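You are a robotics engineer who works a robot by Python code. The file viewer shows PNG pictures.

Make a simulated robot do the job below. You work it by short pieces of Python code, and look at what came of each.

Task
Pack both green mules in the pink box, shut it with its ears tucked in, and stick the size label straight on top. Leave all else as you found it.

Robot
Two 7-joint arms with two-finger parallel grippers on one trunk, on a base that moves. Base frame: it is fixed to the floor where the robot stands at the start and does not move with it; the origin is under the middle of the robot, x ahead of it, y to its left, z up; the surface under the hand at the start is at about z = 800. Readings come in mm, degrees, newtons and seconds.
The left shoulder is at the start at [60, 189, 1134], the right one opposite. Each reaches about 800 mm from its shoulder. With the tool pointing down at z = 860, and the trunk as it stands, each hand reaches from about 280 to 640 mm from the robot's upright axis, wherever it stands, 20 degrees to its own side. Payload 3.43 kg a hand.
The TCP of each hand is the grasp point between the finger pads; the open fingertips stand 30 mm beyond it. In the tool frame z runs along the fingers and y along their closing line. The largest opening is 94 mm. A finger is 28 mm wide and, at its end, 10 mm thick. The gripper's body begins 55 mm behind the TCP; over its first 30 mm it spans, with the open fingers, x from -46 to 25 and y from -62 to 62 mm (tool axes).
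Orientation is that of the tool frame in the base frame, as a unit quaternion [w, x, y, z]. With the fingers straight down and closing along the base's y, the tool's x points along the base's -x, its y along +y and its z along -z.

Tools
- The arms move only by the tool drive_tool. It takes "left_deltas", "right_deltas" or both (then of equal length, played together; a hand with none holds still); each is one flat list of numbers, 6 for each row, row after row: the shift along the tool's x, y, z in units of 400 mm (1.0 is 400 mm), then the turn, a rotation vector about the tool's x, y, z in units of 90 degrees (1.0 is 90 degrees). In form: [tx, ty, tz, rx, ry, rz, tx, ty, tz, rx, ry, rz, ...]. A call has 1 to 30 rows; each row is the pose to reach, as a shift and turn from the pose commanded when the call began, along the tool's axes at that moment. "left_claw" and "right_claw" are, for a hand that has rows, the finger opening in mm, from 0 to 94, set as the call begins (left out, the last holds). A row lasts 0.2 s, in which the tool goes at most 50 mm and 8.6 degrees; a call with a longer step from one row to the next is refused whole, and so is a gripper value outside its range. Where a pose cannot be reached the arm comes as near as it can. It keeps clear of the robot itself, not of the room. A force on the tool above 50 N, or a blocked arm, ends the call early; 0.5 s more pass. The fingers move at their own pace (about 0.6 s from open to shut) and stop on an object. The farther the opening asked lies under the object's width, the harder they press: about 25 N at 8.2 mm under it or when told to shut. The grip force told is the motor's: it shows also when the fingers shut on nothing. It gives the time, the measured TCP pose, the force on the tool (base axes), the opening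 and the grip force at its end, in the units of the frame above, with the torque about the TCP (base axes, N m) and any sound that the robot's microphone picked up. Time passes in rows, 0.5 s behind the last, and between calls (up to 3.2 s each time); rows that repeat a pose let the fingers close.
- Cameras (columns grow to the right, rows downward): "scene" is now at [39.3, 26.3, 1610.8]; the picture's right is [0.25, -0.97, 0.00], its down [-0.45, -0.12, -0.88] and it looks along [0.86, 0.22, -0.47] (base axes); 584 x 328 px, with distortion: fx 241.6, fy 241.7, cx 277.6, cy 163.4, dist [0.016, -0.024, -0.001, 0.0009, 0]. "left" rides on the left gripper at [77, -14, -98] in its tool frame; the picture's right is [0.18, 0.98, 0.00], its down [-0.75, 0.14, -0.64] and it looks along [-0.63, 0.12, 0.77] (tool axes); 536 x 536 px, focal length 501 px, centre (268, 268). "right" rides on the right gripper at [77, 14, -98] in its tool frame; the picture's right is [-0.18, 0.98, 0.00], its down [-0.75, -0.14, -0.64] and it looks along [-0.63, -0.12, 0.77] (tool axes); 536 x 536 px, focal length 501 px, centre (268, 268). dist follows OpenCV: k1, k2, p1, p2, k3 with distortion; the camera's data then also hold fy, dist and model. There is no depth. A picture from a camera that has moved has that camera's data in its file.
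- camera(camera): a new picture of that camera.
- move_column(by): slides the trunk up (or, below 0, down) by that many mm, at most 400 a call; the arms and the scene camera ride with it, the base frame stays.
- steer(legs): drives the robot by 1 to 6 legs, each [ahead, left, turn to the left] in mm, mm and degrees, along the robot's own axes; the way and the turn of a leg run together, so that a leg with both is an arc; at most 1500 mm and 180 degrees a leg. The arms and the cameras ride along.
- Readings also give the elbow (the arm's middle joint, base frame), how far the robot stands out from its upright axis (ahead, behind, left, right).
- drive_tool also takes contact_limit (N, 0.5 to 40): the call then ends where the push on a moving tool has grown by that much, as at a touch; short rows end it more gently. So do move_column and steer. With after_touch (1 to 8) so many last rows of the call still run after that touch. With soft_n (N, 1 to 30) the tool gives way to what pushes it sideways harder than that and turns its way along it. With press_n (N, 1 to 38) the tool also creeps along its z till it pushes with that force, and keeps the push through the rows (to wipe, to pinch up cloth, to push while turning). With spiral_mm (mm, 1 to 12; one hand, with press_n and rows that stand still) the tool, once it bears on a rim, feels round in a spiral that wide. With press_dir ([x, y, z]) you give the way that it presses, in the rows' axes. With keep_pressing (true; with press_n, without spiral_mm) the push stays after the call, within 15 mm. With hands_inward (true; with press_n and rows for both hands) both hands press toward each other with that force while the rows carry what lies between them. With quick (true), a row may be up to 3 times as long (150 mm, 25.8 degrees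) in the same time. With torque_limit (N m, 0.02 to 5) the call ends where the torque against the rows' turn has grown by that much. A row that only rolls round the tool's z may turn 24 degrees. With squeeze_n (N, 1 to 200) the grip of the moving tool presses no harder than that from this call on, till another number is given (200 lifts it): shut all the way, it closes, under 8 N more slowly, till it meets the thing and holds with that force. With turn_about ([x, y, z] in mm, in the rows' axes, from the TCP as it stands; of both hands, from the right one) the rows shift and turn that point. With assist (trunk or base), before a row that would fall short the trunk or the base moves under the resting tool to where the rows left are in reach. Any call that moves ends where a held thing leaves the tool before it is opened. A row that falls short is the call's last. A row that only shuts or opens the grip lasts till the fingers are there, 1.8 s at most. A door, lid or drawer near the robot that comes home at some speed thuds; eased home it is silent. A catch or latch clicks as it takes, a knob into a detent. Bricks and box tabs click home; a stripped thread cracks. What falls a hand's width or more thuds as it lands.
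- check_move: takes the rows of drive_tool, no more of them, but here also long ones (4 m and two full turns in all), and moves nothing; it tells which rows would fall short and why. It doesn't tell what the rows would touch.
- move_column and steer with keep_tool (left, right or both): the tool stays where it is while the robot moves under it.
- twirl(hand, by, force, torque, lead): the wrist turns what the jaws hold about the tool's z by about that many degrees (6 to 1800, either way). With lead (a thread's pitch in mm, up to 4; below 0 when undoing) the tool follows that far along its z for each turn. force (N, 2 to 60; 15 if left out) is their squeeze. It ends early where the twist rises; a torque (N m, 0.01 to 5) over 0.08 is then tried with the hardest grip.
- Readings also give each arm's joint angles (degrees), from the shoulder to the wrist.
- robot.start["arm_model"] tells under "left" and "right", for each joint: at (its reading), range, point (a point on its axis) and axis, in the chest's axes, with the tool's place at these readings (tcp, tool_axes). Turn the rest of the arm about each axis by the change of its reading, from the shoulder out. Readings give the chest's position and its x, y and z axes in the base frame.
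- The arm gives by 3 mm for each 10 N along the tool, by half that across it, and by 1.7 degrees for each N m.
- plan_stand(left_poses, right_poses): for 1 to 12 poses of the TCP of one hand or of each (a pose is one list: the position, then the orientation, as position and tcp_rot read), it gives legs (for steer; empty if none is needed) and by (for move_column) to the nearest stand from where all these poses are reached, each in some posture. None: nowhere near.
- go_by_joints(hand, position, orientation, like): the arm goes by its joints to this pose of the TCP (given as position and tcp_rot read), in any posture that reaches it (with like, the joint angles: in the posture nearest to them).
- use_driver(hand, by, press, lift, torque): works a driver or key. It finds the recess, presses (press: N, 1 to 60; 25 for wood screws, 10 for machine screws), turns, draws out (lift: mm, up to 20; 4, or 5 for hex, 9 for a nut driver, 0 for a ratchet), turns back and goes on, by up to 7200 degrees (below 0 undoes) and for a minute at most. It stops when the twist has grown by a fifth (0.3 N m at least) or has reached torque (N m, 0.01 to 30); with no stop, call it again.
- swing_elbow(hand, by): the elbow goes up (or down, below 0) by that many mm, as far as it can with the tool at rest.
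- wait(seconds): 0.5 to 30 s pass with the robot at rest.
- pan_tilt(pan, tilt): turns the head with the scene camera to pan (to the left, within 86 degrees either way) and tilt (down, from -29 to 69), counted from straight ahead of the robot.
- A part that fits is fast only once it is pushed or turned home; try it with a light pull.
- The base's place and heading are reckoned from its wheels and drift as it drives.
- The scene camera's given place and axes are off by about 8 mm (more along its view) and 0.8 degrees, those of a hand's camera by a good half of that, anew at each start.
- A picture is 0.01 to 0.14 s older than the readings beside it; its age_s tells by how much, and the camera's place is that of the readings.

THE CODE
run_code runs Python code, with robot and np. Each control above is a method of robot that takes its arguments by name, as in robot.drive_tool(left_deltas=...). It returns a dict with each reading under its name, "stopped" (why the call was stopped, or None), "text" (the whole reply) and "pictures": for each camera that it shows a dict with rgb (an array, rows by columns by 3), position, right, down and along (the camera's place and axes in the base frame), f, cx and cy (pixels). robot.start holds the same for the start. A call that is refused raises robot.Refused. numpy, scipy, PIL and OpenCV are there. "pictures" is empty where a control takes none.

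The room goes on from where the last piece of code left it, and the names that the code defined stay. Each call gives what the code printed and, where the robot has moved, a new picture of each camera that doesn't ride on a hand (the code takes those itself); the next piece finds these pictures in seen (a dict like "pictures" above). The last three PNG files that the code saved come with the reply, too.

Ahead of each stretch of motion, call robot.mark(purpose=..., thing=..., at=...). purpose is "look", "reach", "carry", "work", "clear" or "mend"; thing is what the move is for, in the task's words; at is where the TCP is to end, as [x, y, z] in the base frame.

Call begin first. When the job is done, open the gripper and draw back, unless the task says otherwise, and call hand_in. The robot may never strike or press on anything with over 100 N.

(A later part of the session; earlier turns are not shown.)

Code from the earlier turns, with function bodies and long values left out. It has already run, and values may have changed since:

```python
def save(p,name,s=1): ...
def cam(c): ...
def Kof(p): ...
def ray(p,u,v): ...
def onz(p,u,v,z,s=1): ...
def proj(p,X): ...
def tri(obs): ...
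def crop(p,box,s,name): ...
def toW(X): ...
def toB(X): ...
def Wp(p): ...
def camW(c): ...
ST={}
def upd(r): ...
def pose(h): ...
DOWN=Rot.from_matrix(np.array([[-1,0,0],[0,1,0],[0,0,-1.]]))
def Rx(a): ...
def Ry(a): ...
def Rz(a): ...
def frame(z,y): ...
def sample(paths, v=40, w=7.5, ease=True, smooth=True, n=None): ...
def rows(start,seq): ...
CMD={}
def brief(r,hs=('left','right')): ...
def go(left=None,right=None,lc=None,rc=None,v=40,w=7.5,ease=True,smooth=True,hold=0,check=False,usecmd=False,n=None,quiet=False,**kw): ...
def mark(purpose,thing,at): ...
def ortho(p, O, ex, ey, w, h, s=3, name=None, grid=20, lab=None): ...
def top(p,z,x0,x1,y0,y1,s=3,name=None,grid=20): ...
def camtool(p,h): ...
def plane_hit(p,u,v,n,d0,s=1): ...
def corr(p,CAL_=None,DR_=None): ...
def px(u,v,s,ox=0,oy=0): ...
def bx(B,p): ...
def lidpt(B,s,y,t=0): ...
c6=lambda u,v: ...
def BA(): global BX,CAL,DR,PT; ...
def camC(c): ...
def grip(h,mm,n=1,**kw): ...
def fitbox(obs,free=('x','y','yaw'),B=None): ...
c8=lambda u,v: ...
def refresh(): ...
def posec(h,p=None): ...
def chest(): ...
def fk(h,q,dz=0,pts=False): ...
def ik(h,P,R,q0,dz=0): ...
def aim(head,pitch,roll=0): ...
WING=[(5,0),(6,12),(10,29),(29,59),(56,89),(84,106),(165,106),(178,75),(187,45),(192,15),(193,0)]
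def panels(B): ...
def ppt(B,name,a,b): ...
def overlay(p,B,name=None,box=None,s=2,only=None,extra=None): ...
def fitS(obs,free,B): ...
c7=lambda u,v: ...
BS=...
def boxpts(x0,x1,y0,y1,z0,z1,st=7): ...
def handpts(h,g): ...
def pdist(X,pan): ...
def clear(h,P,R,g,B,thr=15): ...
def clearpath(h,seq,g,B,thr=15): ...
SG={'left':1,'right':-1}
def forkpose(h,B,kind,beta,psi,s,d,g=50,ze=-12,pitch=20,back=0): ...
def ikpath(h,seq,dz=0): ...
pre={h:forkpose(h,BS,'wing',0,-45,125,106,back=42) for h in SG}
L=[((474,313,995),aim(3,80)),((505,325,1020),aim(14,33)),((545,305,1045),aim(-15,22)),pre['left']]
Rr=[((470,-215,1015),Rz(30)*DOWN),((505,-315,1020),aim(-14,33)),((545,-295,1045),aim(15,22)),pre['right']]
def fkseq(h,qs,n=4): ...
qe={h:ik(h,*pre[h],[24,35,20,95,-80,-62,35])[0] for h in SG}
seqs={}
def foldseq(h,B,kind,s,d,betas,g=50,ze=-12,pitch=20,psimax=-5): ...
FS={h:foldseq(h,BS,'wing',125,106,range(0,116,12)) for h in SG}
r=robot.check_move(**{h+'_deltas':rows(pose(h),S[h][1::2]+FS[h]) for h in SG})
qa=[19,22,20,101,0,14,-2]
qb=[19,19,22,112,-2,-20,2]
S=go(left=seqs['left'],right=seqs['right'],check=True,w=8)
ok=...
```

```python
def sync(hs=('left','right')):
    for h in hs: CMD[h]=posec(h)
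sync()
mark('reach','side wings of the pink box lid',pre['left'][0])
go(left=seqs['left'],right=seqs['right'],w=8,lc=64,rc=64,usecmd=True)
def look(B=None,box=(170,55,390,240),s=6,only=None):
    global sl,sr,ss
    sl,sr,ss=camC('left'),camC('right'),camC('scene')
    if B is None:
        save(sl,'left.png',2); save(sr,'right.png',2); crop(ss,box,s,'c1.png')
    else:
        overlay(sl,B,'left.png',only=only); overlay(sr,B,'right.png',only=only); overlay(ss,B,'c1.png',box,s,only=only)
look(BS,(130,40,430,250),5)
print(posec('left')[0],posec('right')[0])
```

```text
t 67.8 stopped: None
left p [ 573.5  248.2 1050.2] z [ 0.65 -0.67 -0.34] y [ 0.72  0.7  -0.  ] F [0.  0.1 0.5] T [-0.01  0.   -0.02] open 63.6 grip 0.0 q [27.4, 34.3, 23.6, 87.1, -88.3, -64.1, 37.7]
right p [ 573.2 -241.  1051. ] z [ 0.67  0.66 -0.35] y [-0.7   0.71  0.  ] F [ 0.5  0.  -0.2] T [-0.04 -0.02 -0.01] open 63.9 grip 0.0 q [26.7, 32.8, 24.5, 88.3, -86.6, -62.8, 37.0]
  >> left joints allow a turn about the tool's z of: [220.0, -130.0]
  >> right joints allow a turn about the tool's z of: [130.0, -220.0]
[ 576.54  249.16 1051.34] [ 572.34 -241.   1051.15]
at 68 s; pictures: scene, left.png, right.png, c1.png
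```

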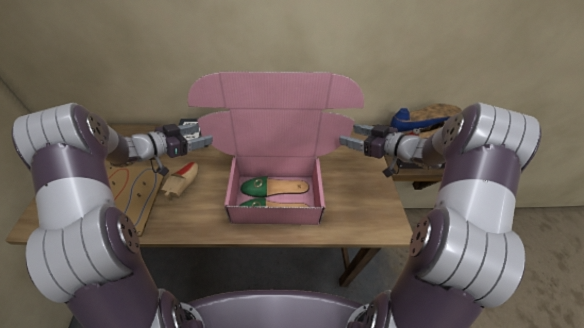

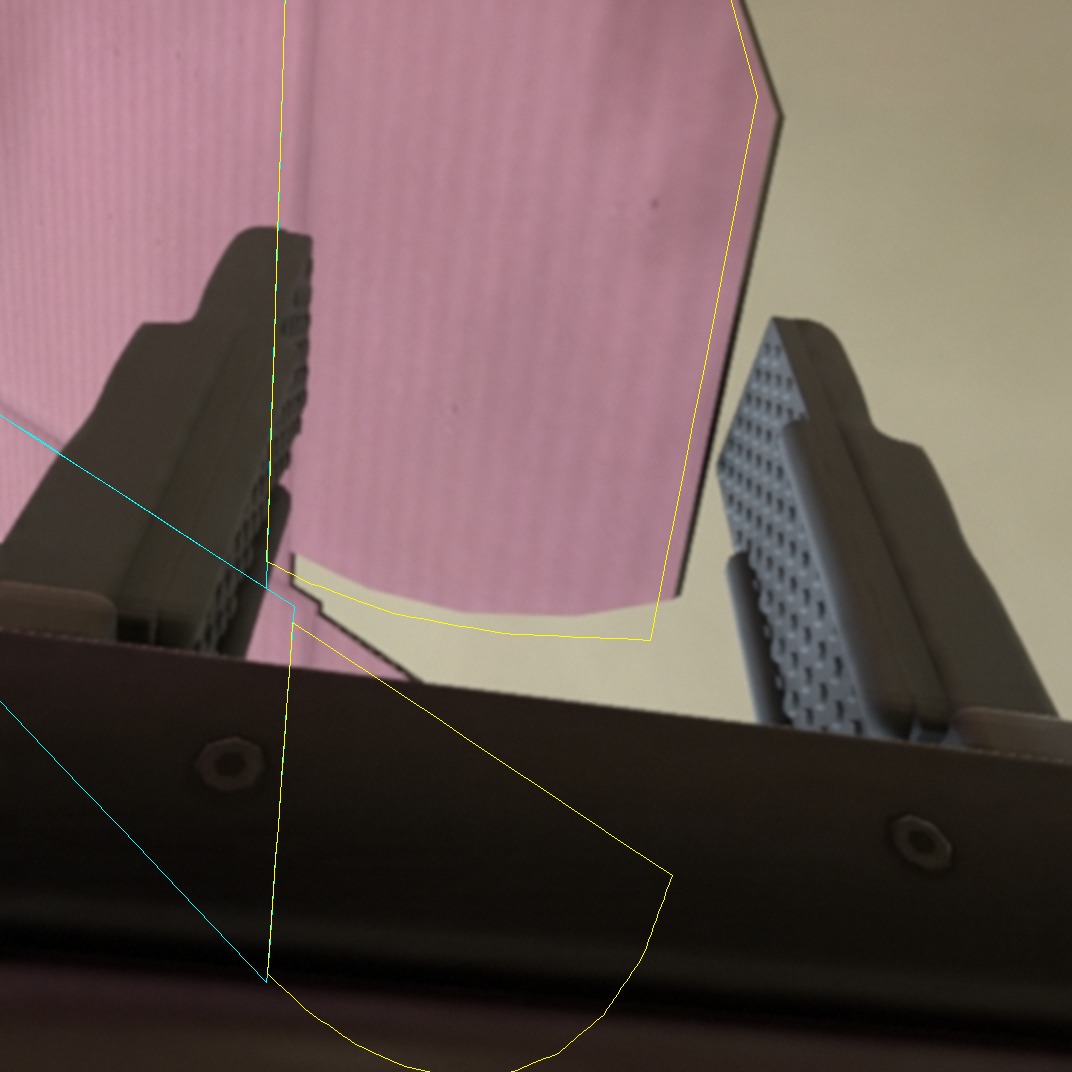

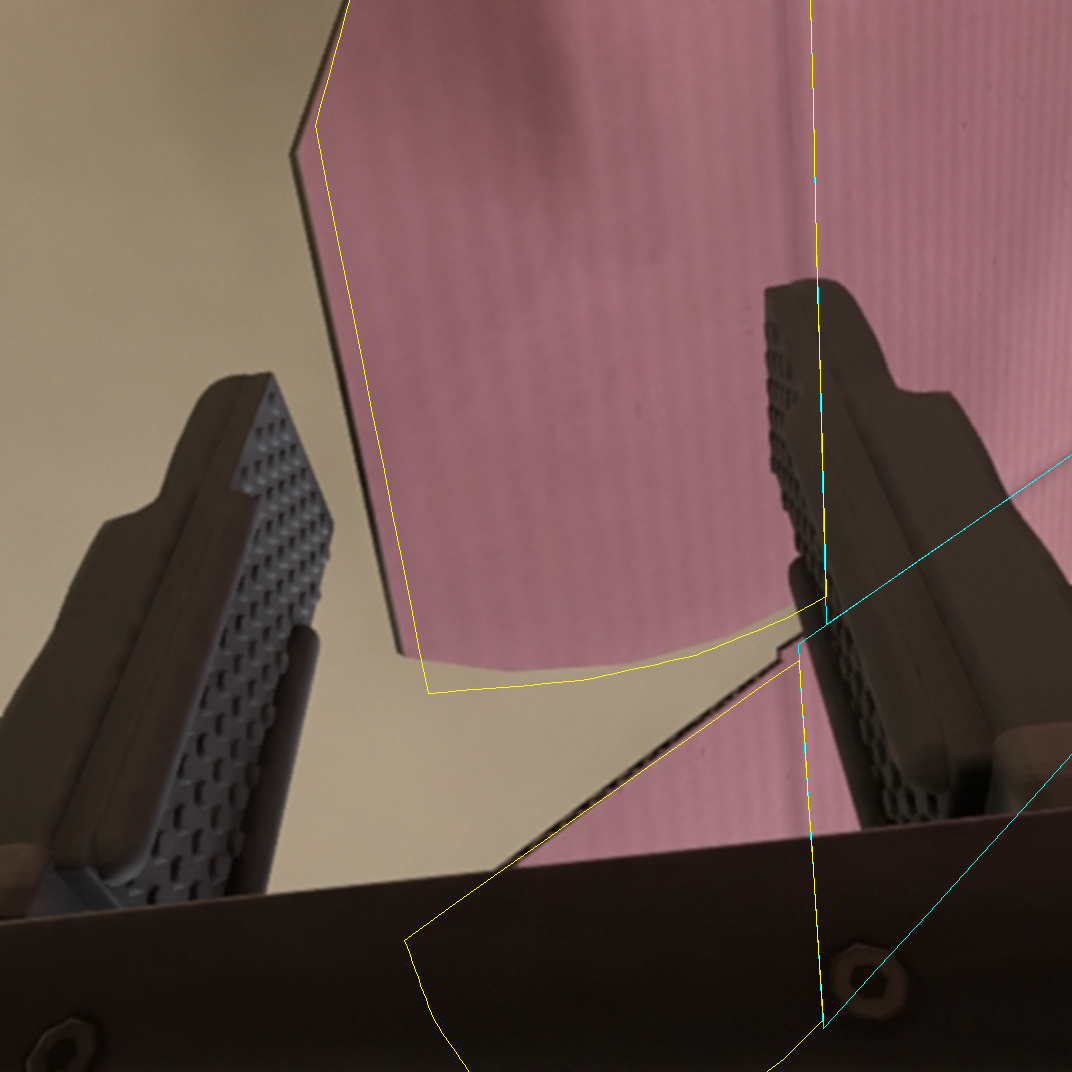

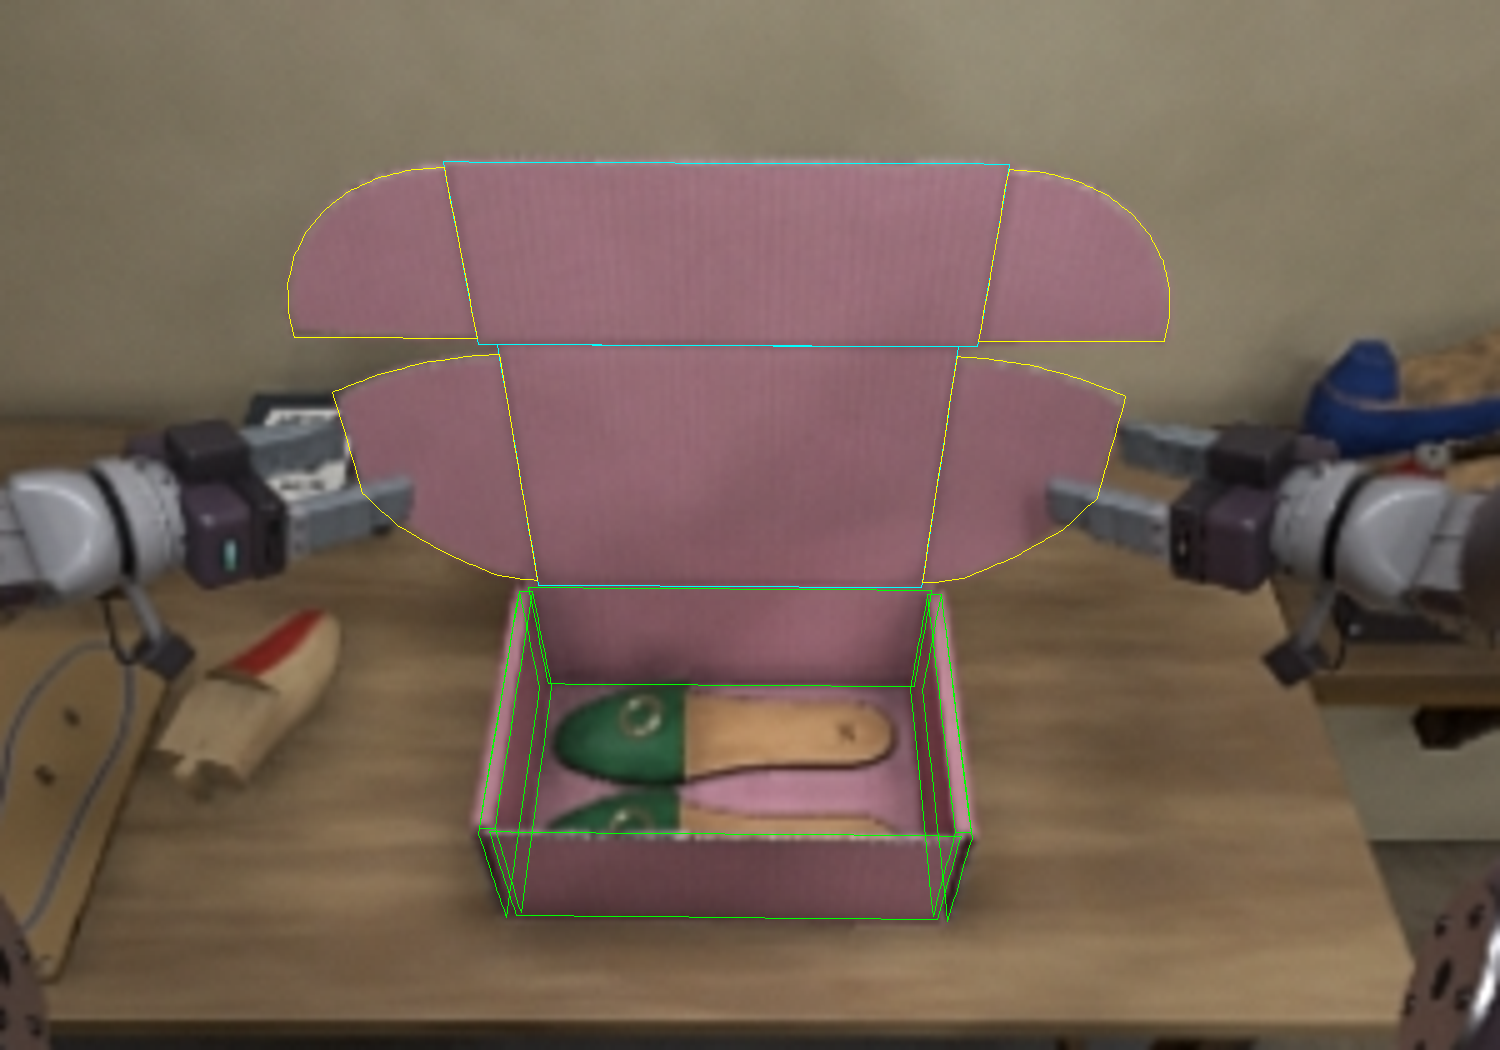

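```python
c5=lambda u,v:px(u,v,5,130,40)
def tri2(obs):
    return tri([(p,uv[0],uv[1],1) for p,uv in obs])
print('L up',tri2([(sl,px(680,596,2)),(ss,c5(335,399))]),'L low',tri2([(sl,px(781,117,2)),(ss,c5(362,492))]))
print('R up',tri2([(sr,px(401,654,2)),(ss,c5(1124,404))]),'R low',tri2([(sr,px(292,153,2)),(ss,c5(1097,497))]))
print('lid TL',tri2([(sl,px(292,585,2)),(ss,c5(497,345))]),'flap L',tri2([(sl,px(321,604,2)),(ss,c5(478,345))]),'flap R',tri2([(sr,px(779,649,2)),(ss,c5(979,347))]))
for n,a,b in [('wingl',165,106),('wingl',84,106),('wingr',165,106),('wingr',84,106),('lid',200,136),('flap',0,147.2),('flap',0,-147.2)]: print(n,ppt(BS,n,a,b))
```

```text
L up (array([ 617.3,  249. , 1073.4]), [0.1, 0.1]) L low (array([ 610.7,  249.2, 1001.3]), [1.4, 1.4])
R up (array([ 611.9, -237.9, 1074. ]), [0.5, 0.5]) R low (array([ 606.3, -237.7, 1001.7]), [2.0, 2.0])
lid TL (array([ 619.9,  143.7, 1113.9]), [1.5, 1.5]) flap L (array([ 619.9,  155.1, 1113.9]), [1.6, 1.6]) flap R (array([ 615.4, -143.9, 1115.7]), [1.5, 1.5])
wingl [ 614.08  247.46 1081.3 ]
wingl [ 608.47  247.51 1000.5 ]
wingr [ 609.86 -236.52 1081.3 ]
wingr [ 604.25 -236.48 1000.5 ]
lid [ 615.58  141.44 1116.22]
flap [ 615.68  152.64 1116.22]
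flap [ 613.11 -141.75 1116.22]
at 68 s; pictures: none, as the robot has not moved
```

```python
BS.update(hx=201.3,lid=94.,flap=1.5,LL=198.5,FH=114.)
WING[:]=[(5,0),(6,12),(10,29),(29,59),(56,89),(85,107.5),(157,107.5),(171,80),(182,50),(189,20),(191,0)]
sync()
FS={h:foldseq(h,BS,'wing',122,107.5,[0]) for h in SG}
go(left=FS['left'],right=FS['right'],usecmd=True,v=20,quiet=True)
mark('work','side wings of the pink box lid',foldseq('left',BS,'wing',122,107.5,[100])[0][0])
FS={h:foldseq(h,BS,'wing',122,107.5,range(8,57,8)) for h in SG}
go(left=FS['left'],right=FS['right'],usecmd=True,v=14,w=5,lc=50,rc=50,hold=1)
look(BS|dict(wl=56,wr=56),(130,40,430,250),5)
```

```text
t 72.4 stopped: None
left p [ 530.5  181.5 1040.5] z [ 0.93 -0.09 -0.34] y [0.09 1.   0.  ] F [ 0.6  1.7 -0.4] T [-0.02 -0.01  0.03] open 50.1 grip 1.2 q [1.4, 9.7, 43.1, 112.0, -7.6, -55.0, 2.1]
right p [ 531.4 -162.3 1040.2] z [ 0.94  0.08 -0.33] y [-0.08  1.   -0.  ] F [ 0.1 -1.6  0.3] T [0.   0.   0.04] open 50.4 grip 1.0 q [-1.6, 9.5, 43.6, 111.8, -3.5, -55.3, 0.9]
  >> left joints allow a turn about the tool's z of: [170.0, -170.0]
  >> right joints allow a turn about the tool's z of: [170.0, -170.0]
at 72 s; pictures: scene, left.png, right.png, c1.png
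```

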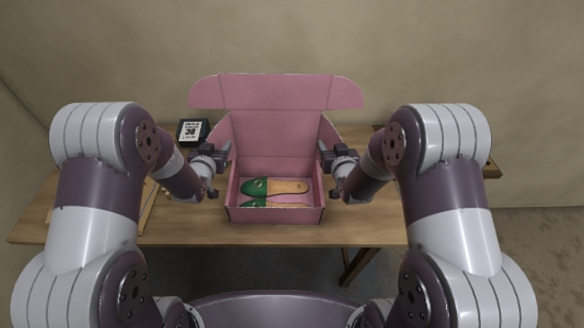

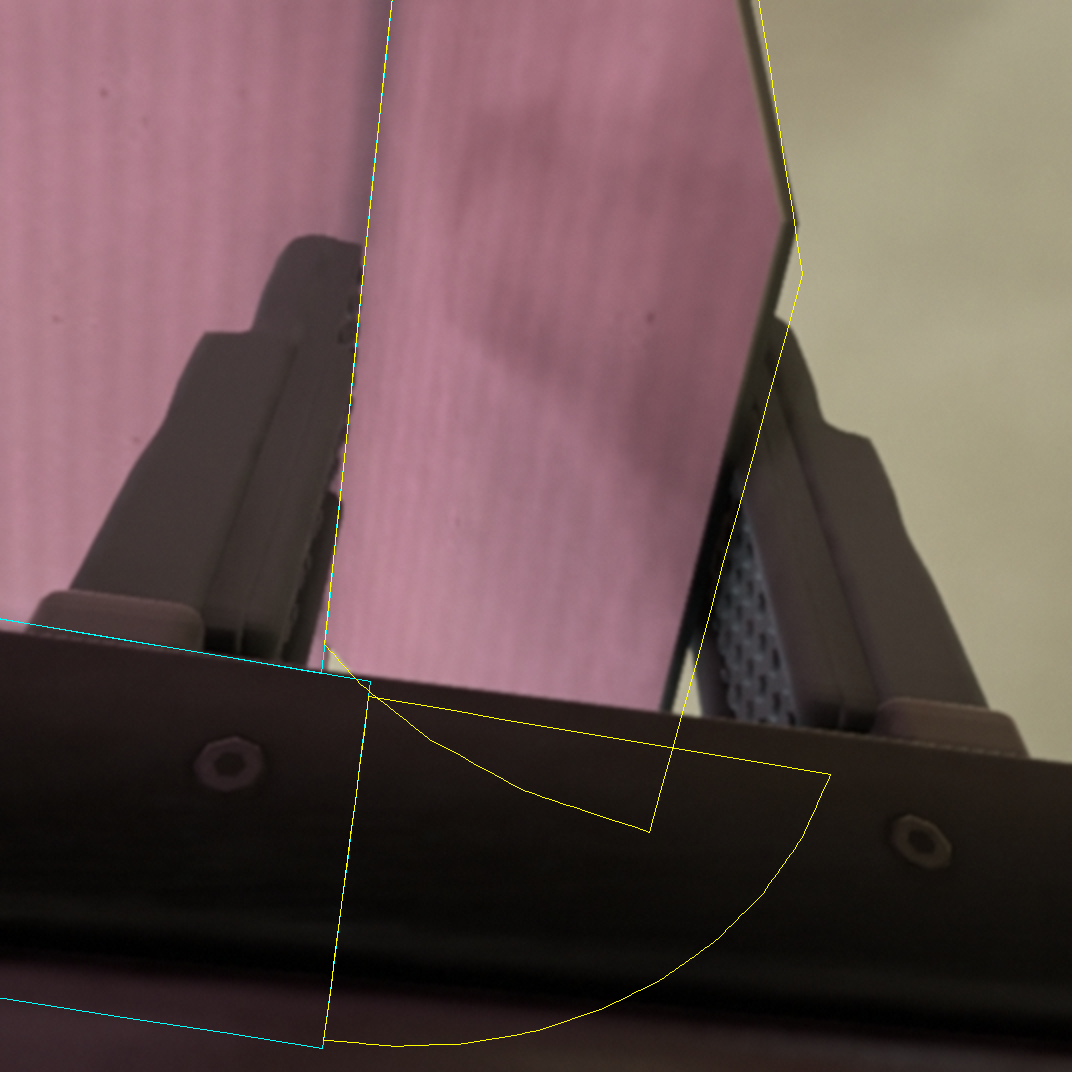

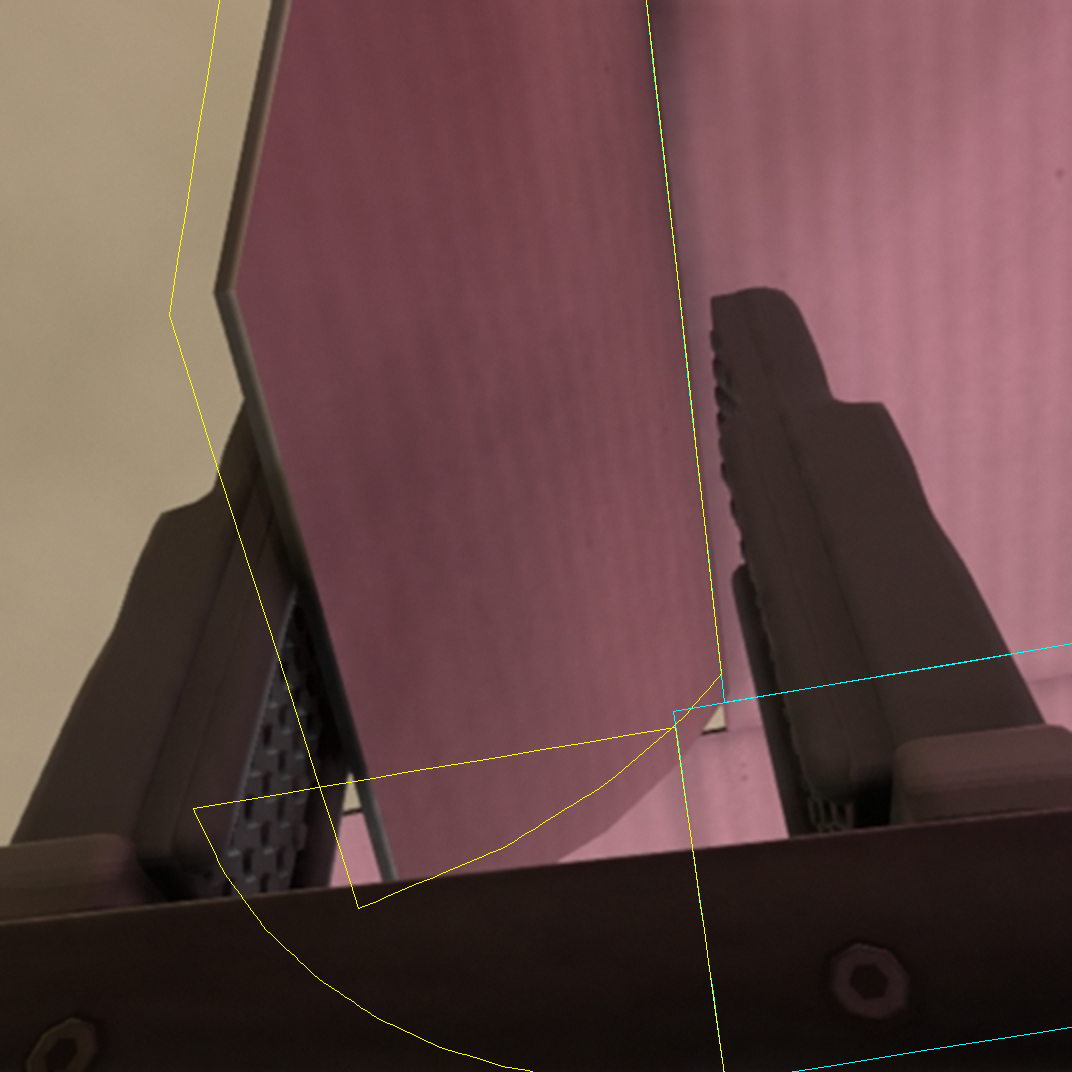

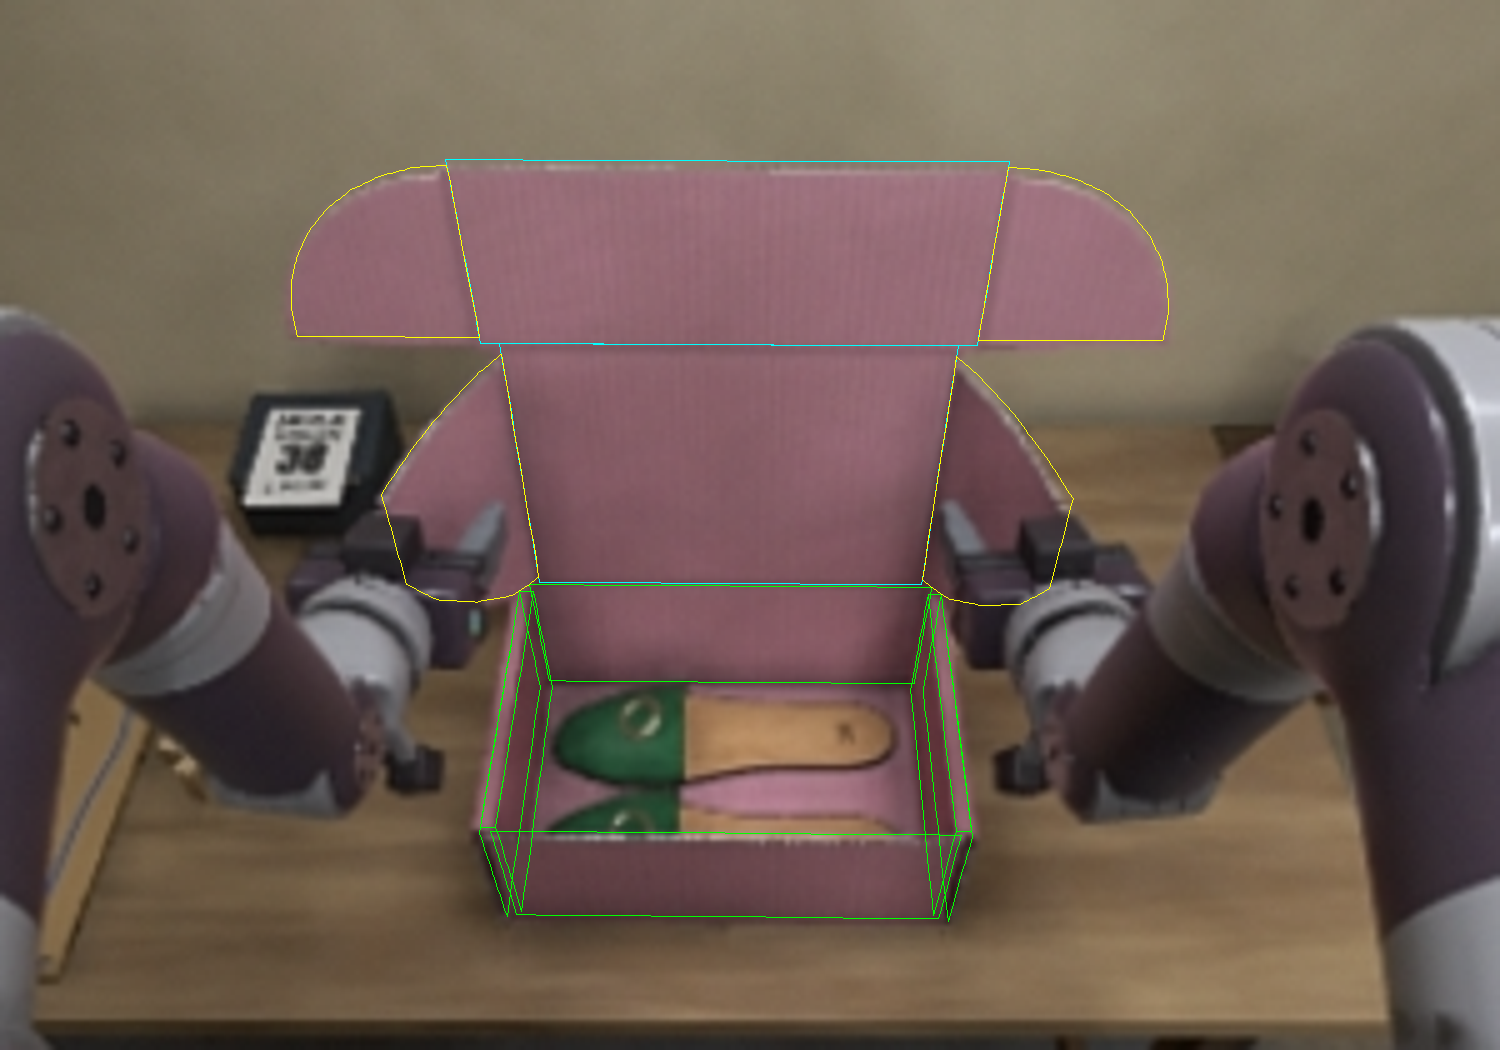

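```python
def bias():
    for h in SG:
        if h in CMD:
            a=posec(h); print(h,'meas-cmd',(a[0]-CMD[h][0]).round(1),(pose(h)[0]-CMD[h][0]).round(1),np.degrees((a[1]*CMD[h][1].inv()).as_rotvec()).round(2))
bias()
FS={h:foldseq(h,BS,'wing',122,107.5,range(64,105,8)) for h in SG}
go(left=FS['left'],right=FS['right'],usecmd=True,v=16,w=5)
look(BS|dict(wl=113,wr=113),(130,40,430,250),5); bias()
```

```text
left meas-cmd [ 0.8  2.1 -1.6] [-3.   3.6 -0. ] [-0.06  0.1   0.17]
right meas-cmd [-0.3  3.2  1. ] [ 0.9  3.2 -0.3] [ 0.   -0.46  0.17]
t 74.4 stopped: None
left p [ 514.7   93.2 1040.1] z [ 0.94 -0.08 -0.34] y [0.09 1.   0.  ] F [ 0.1  0.9 -0.9] T [-0.01  0.02  0.06] open 49.9 grip 0.8 q [-17.2, 9.0, 43.3, 112.7, 13.8, -55.4, -3.8]
right p [ 516.   -77.6 1040.3] z [ 0.94  0.07 -0.34] y [-0.08  1.   -0.  ] F [-0.3 -2.4 -0.5] T [ 0.01 -0.02 -0.07] open 50.3 grip 1.0 q [-19.8, 9.7, 43.3, 111.6, 17.4, -55.6, -4.9]
  >> left joints allow a turn about the tool's z of: [170.0, -180.0]
  >> right joints allow a turn about the tool's z of: [180.0, -160.0]
left meas-cmd [-1.3  1.7 -0.1] [-2.9  1.3 -1.5] [-0.12  0.01  0.28]
right meas-cmd [ 0.5  3.1 -1.2] [-0.1  1.7 -1.3] [ 0.1  -0.28  0.01]
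at 74 s; pictures: scene, left.png, right.png, c1.png
```

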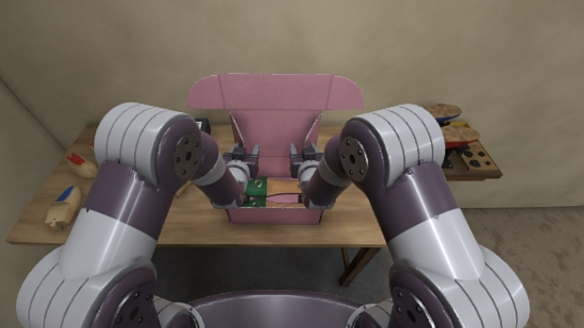

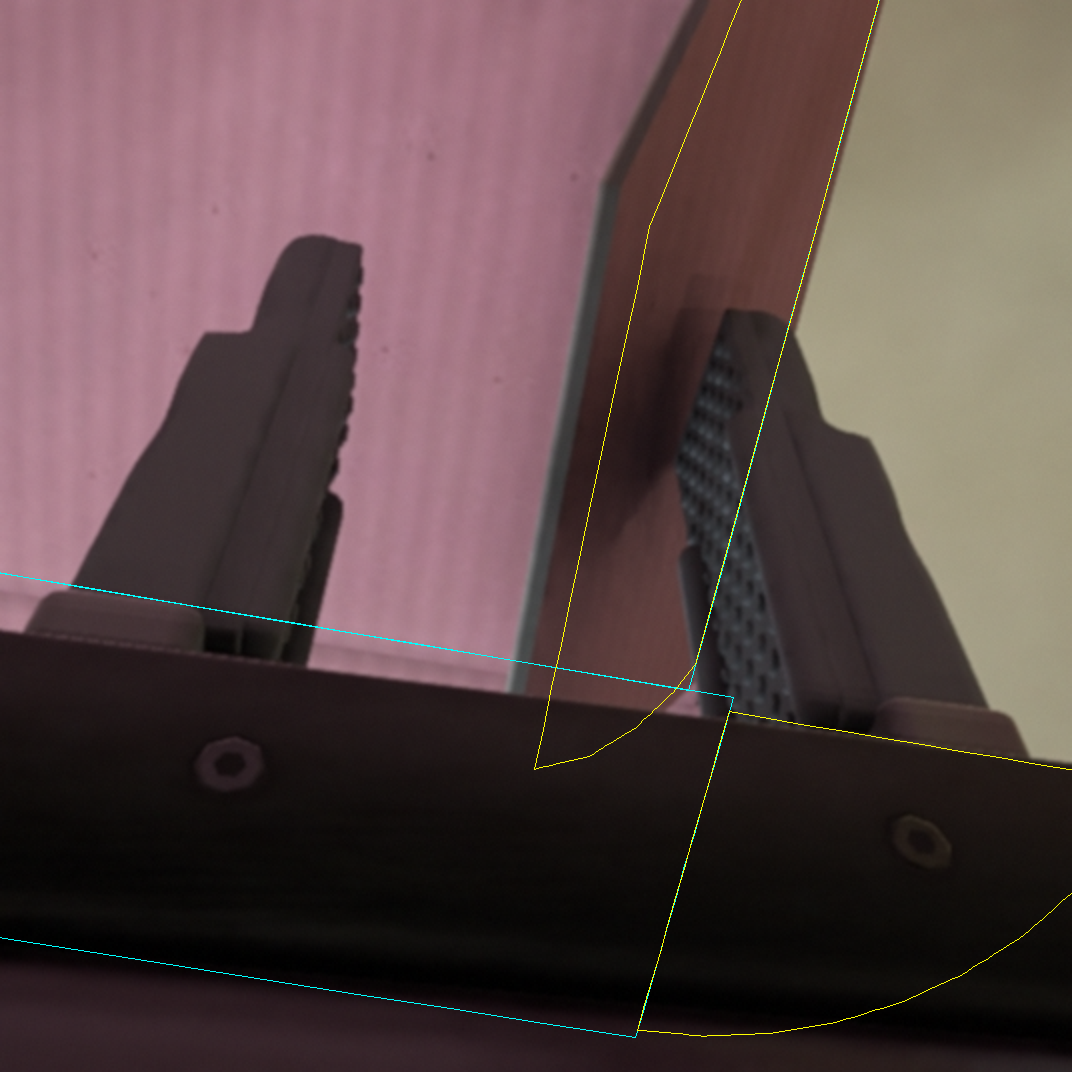

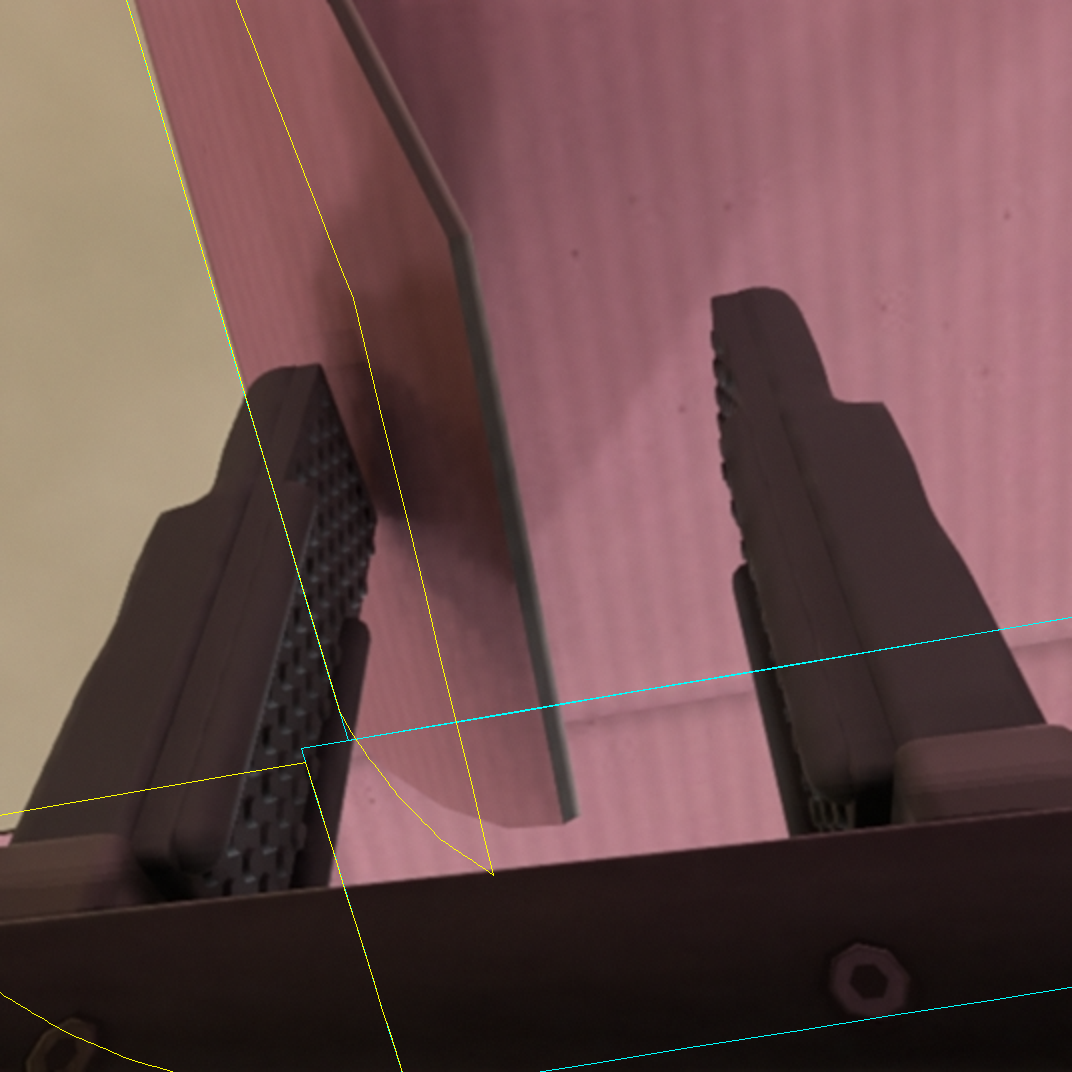

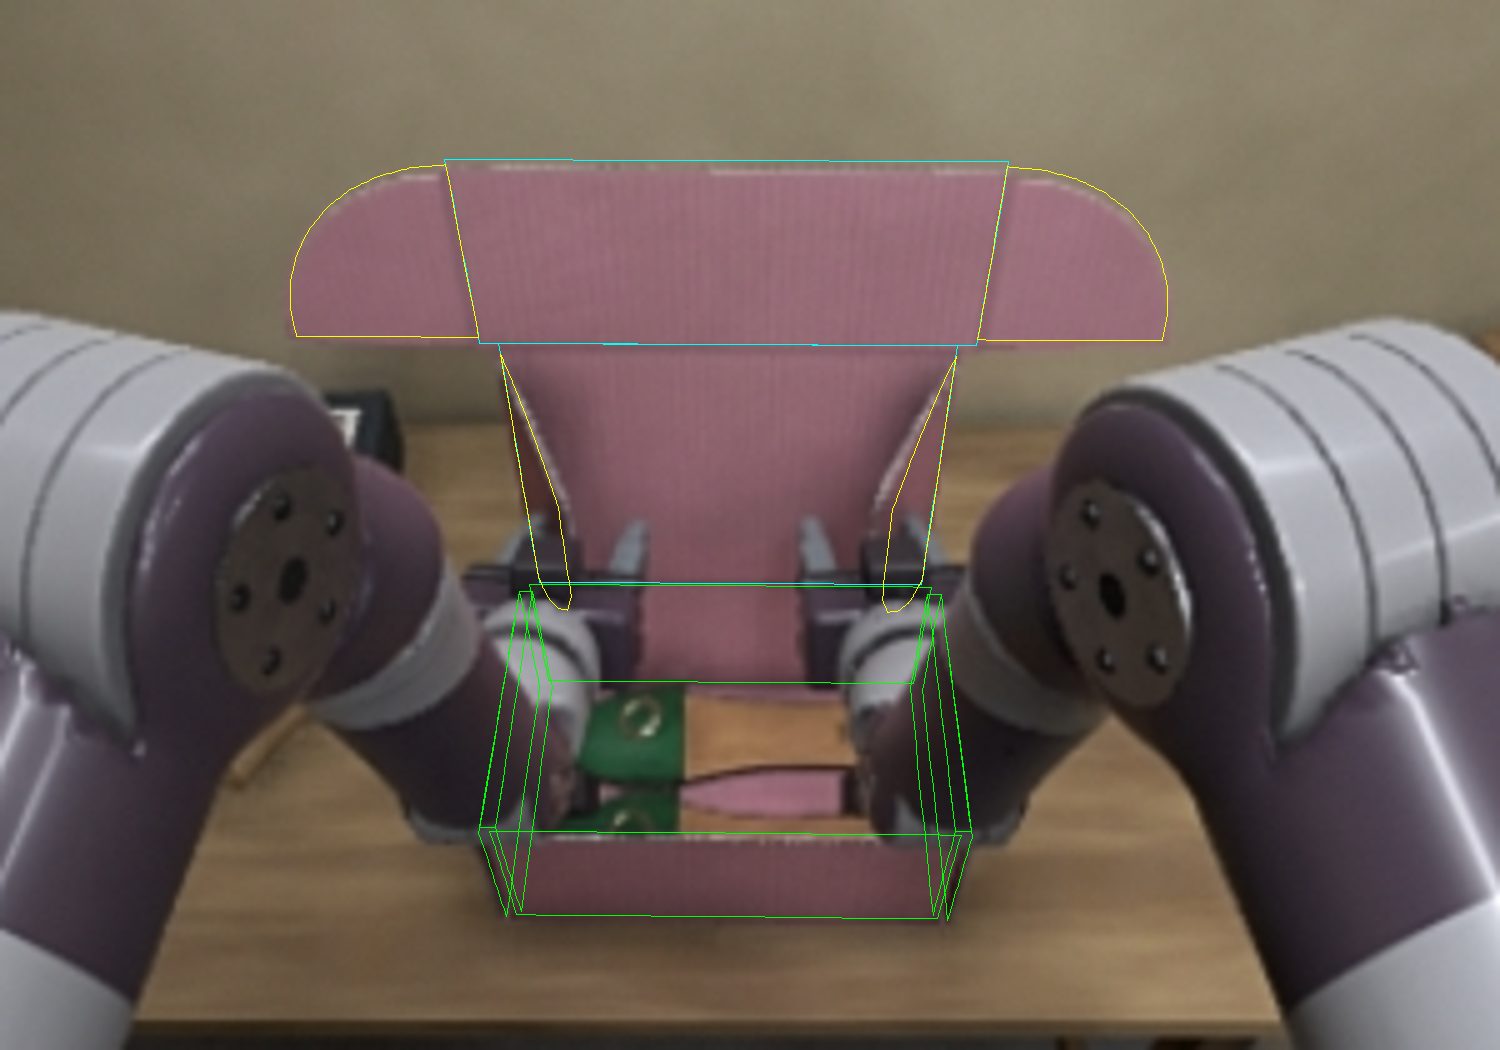

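```python
for h,b in (('left',(-1.3,2.0,-.8)),('right',(0.2,2.8,-.5))): CMD[h]=(CMD[h][0]+b,CMD[h][1])
print('held',end=' ')
fitS([(('wingl',85,107.5),sl,px(609,186,2)),(('wingr',85,107.5),sr,px(459,237,2)),(('wingr',157,107.5),sr,px(571,820,2)),(('flap',114,147.2),ss,c5(441,170)),(('flap',114,-147.2),ss,c5(1013,172))],('lid','wl','wr'),BS|dict(wl=118,wr=122))
mark('clear','side wings of the pink box lid',CMD['left'][0]+[0,18,0])
go(left=[(CMD['left'][0]+[-3,18,0],CMD['left'][1])],right=[(CMD['right'][0]+[-3,-22,0],CMD['right'][1])],usecmd=True,v=10,lc=94,rc=94)
look(BS|dict(wl=90,wr=90),(130,40,430,250),5); bias()
```

```text
held {'lid': 92.1, 'wl': 116.0, 'wr': 119.7} res [-0.   0.   1.5  1.7  3.7  9.3  0.1 -0.2 -0.3 -0.1]
t 75.6 stopped: None
left p [ 513.7  111.7 1040.3] z [ 0.94 -0.09 -0.34] y [ 0.09  1.   -0.  ] F [-0.4 -0.2 -0.9] T [0.02 0.01 0.  ] open 93.8 grip 0.1 q [-13.6, 8.0, 44.1, 114.0, 9.6, -56.5, -2.5]
right p [ 512.8  -99.4 1039.8] z [ 0.94  0.07 -0.34] y [-0.08  1.   -0.  ] F [-0.5  0.2 -0.2] T [ 0.01  0.04 -0.02] open 94.0 grip 0.1 q [-15.4, 8.3, 44.2, 113.2, 12.2, -56.4, -3.2]
  >> left joints allow a turn about the tool's z of: [170.0, -170.0]
  >> right joints allow a turn about the tool's z of: [170.0, -170.0]
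left meas-cmd [ 1.4 -0.5  0.1] [ 0.4 -0.2 -0.5] [ 0.04 -0.15  0.36]
right meas-cmd [ 0.1 -1.4 -1.4] [-0.5 -0.9 -1.3] [ 0.17 -0.3  -0.07]
at 76 s; pictures: scene, left.png, right.png, c1.png
```

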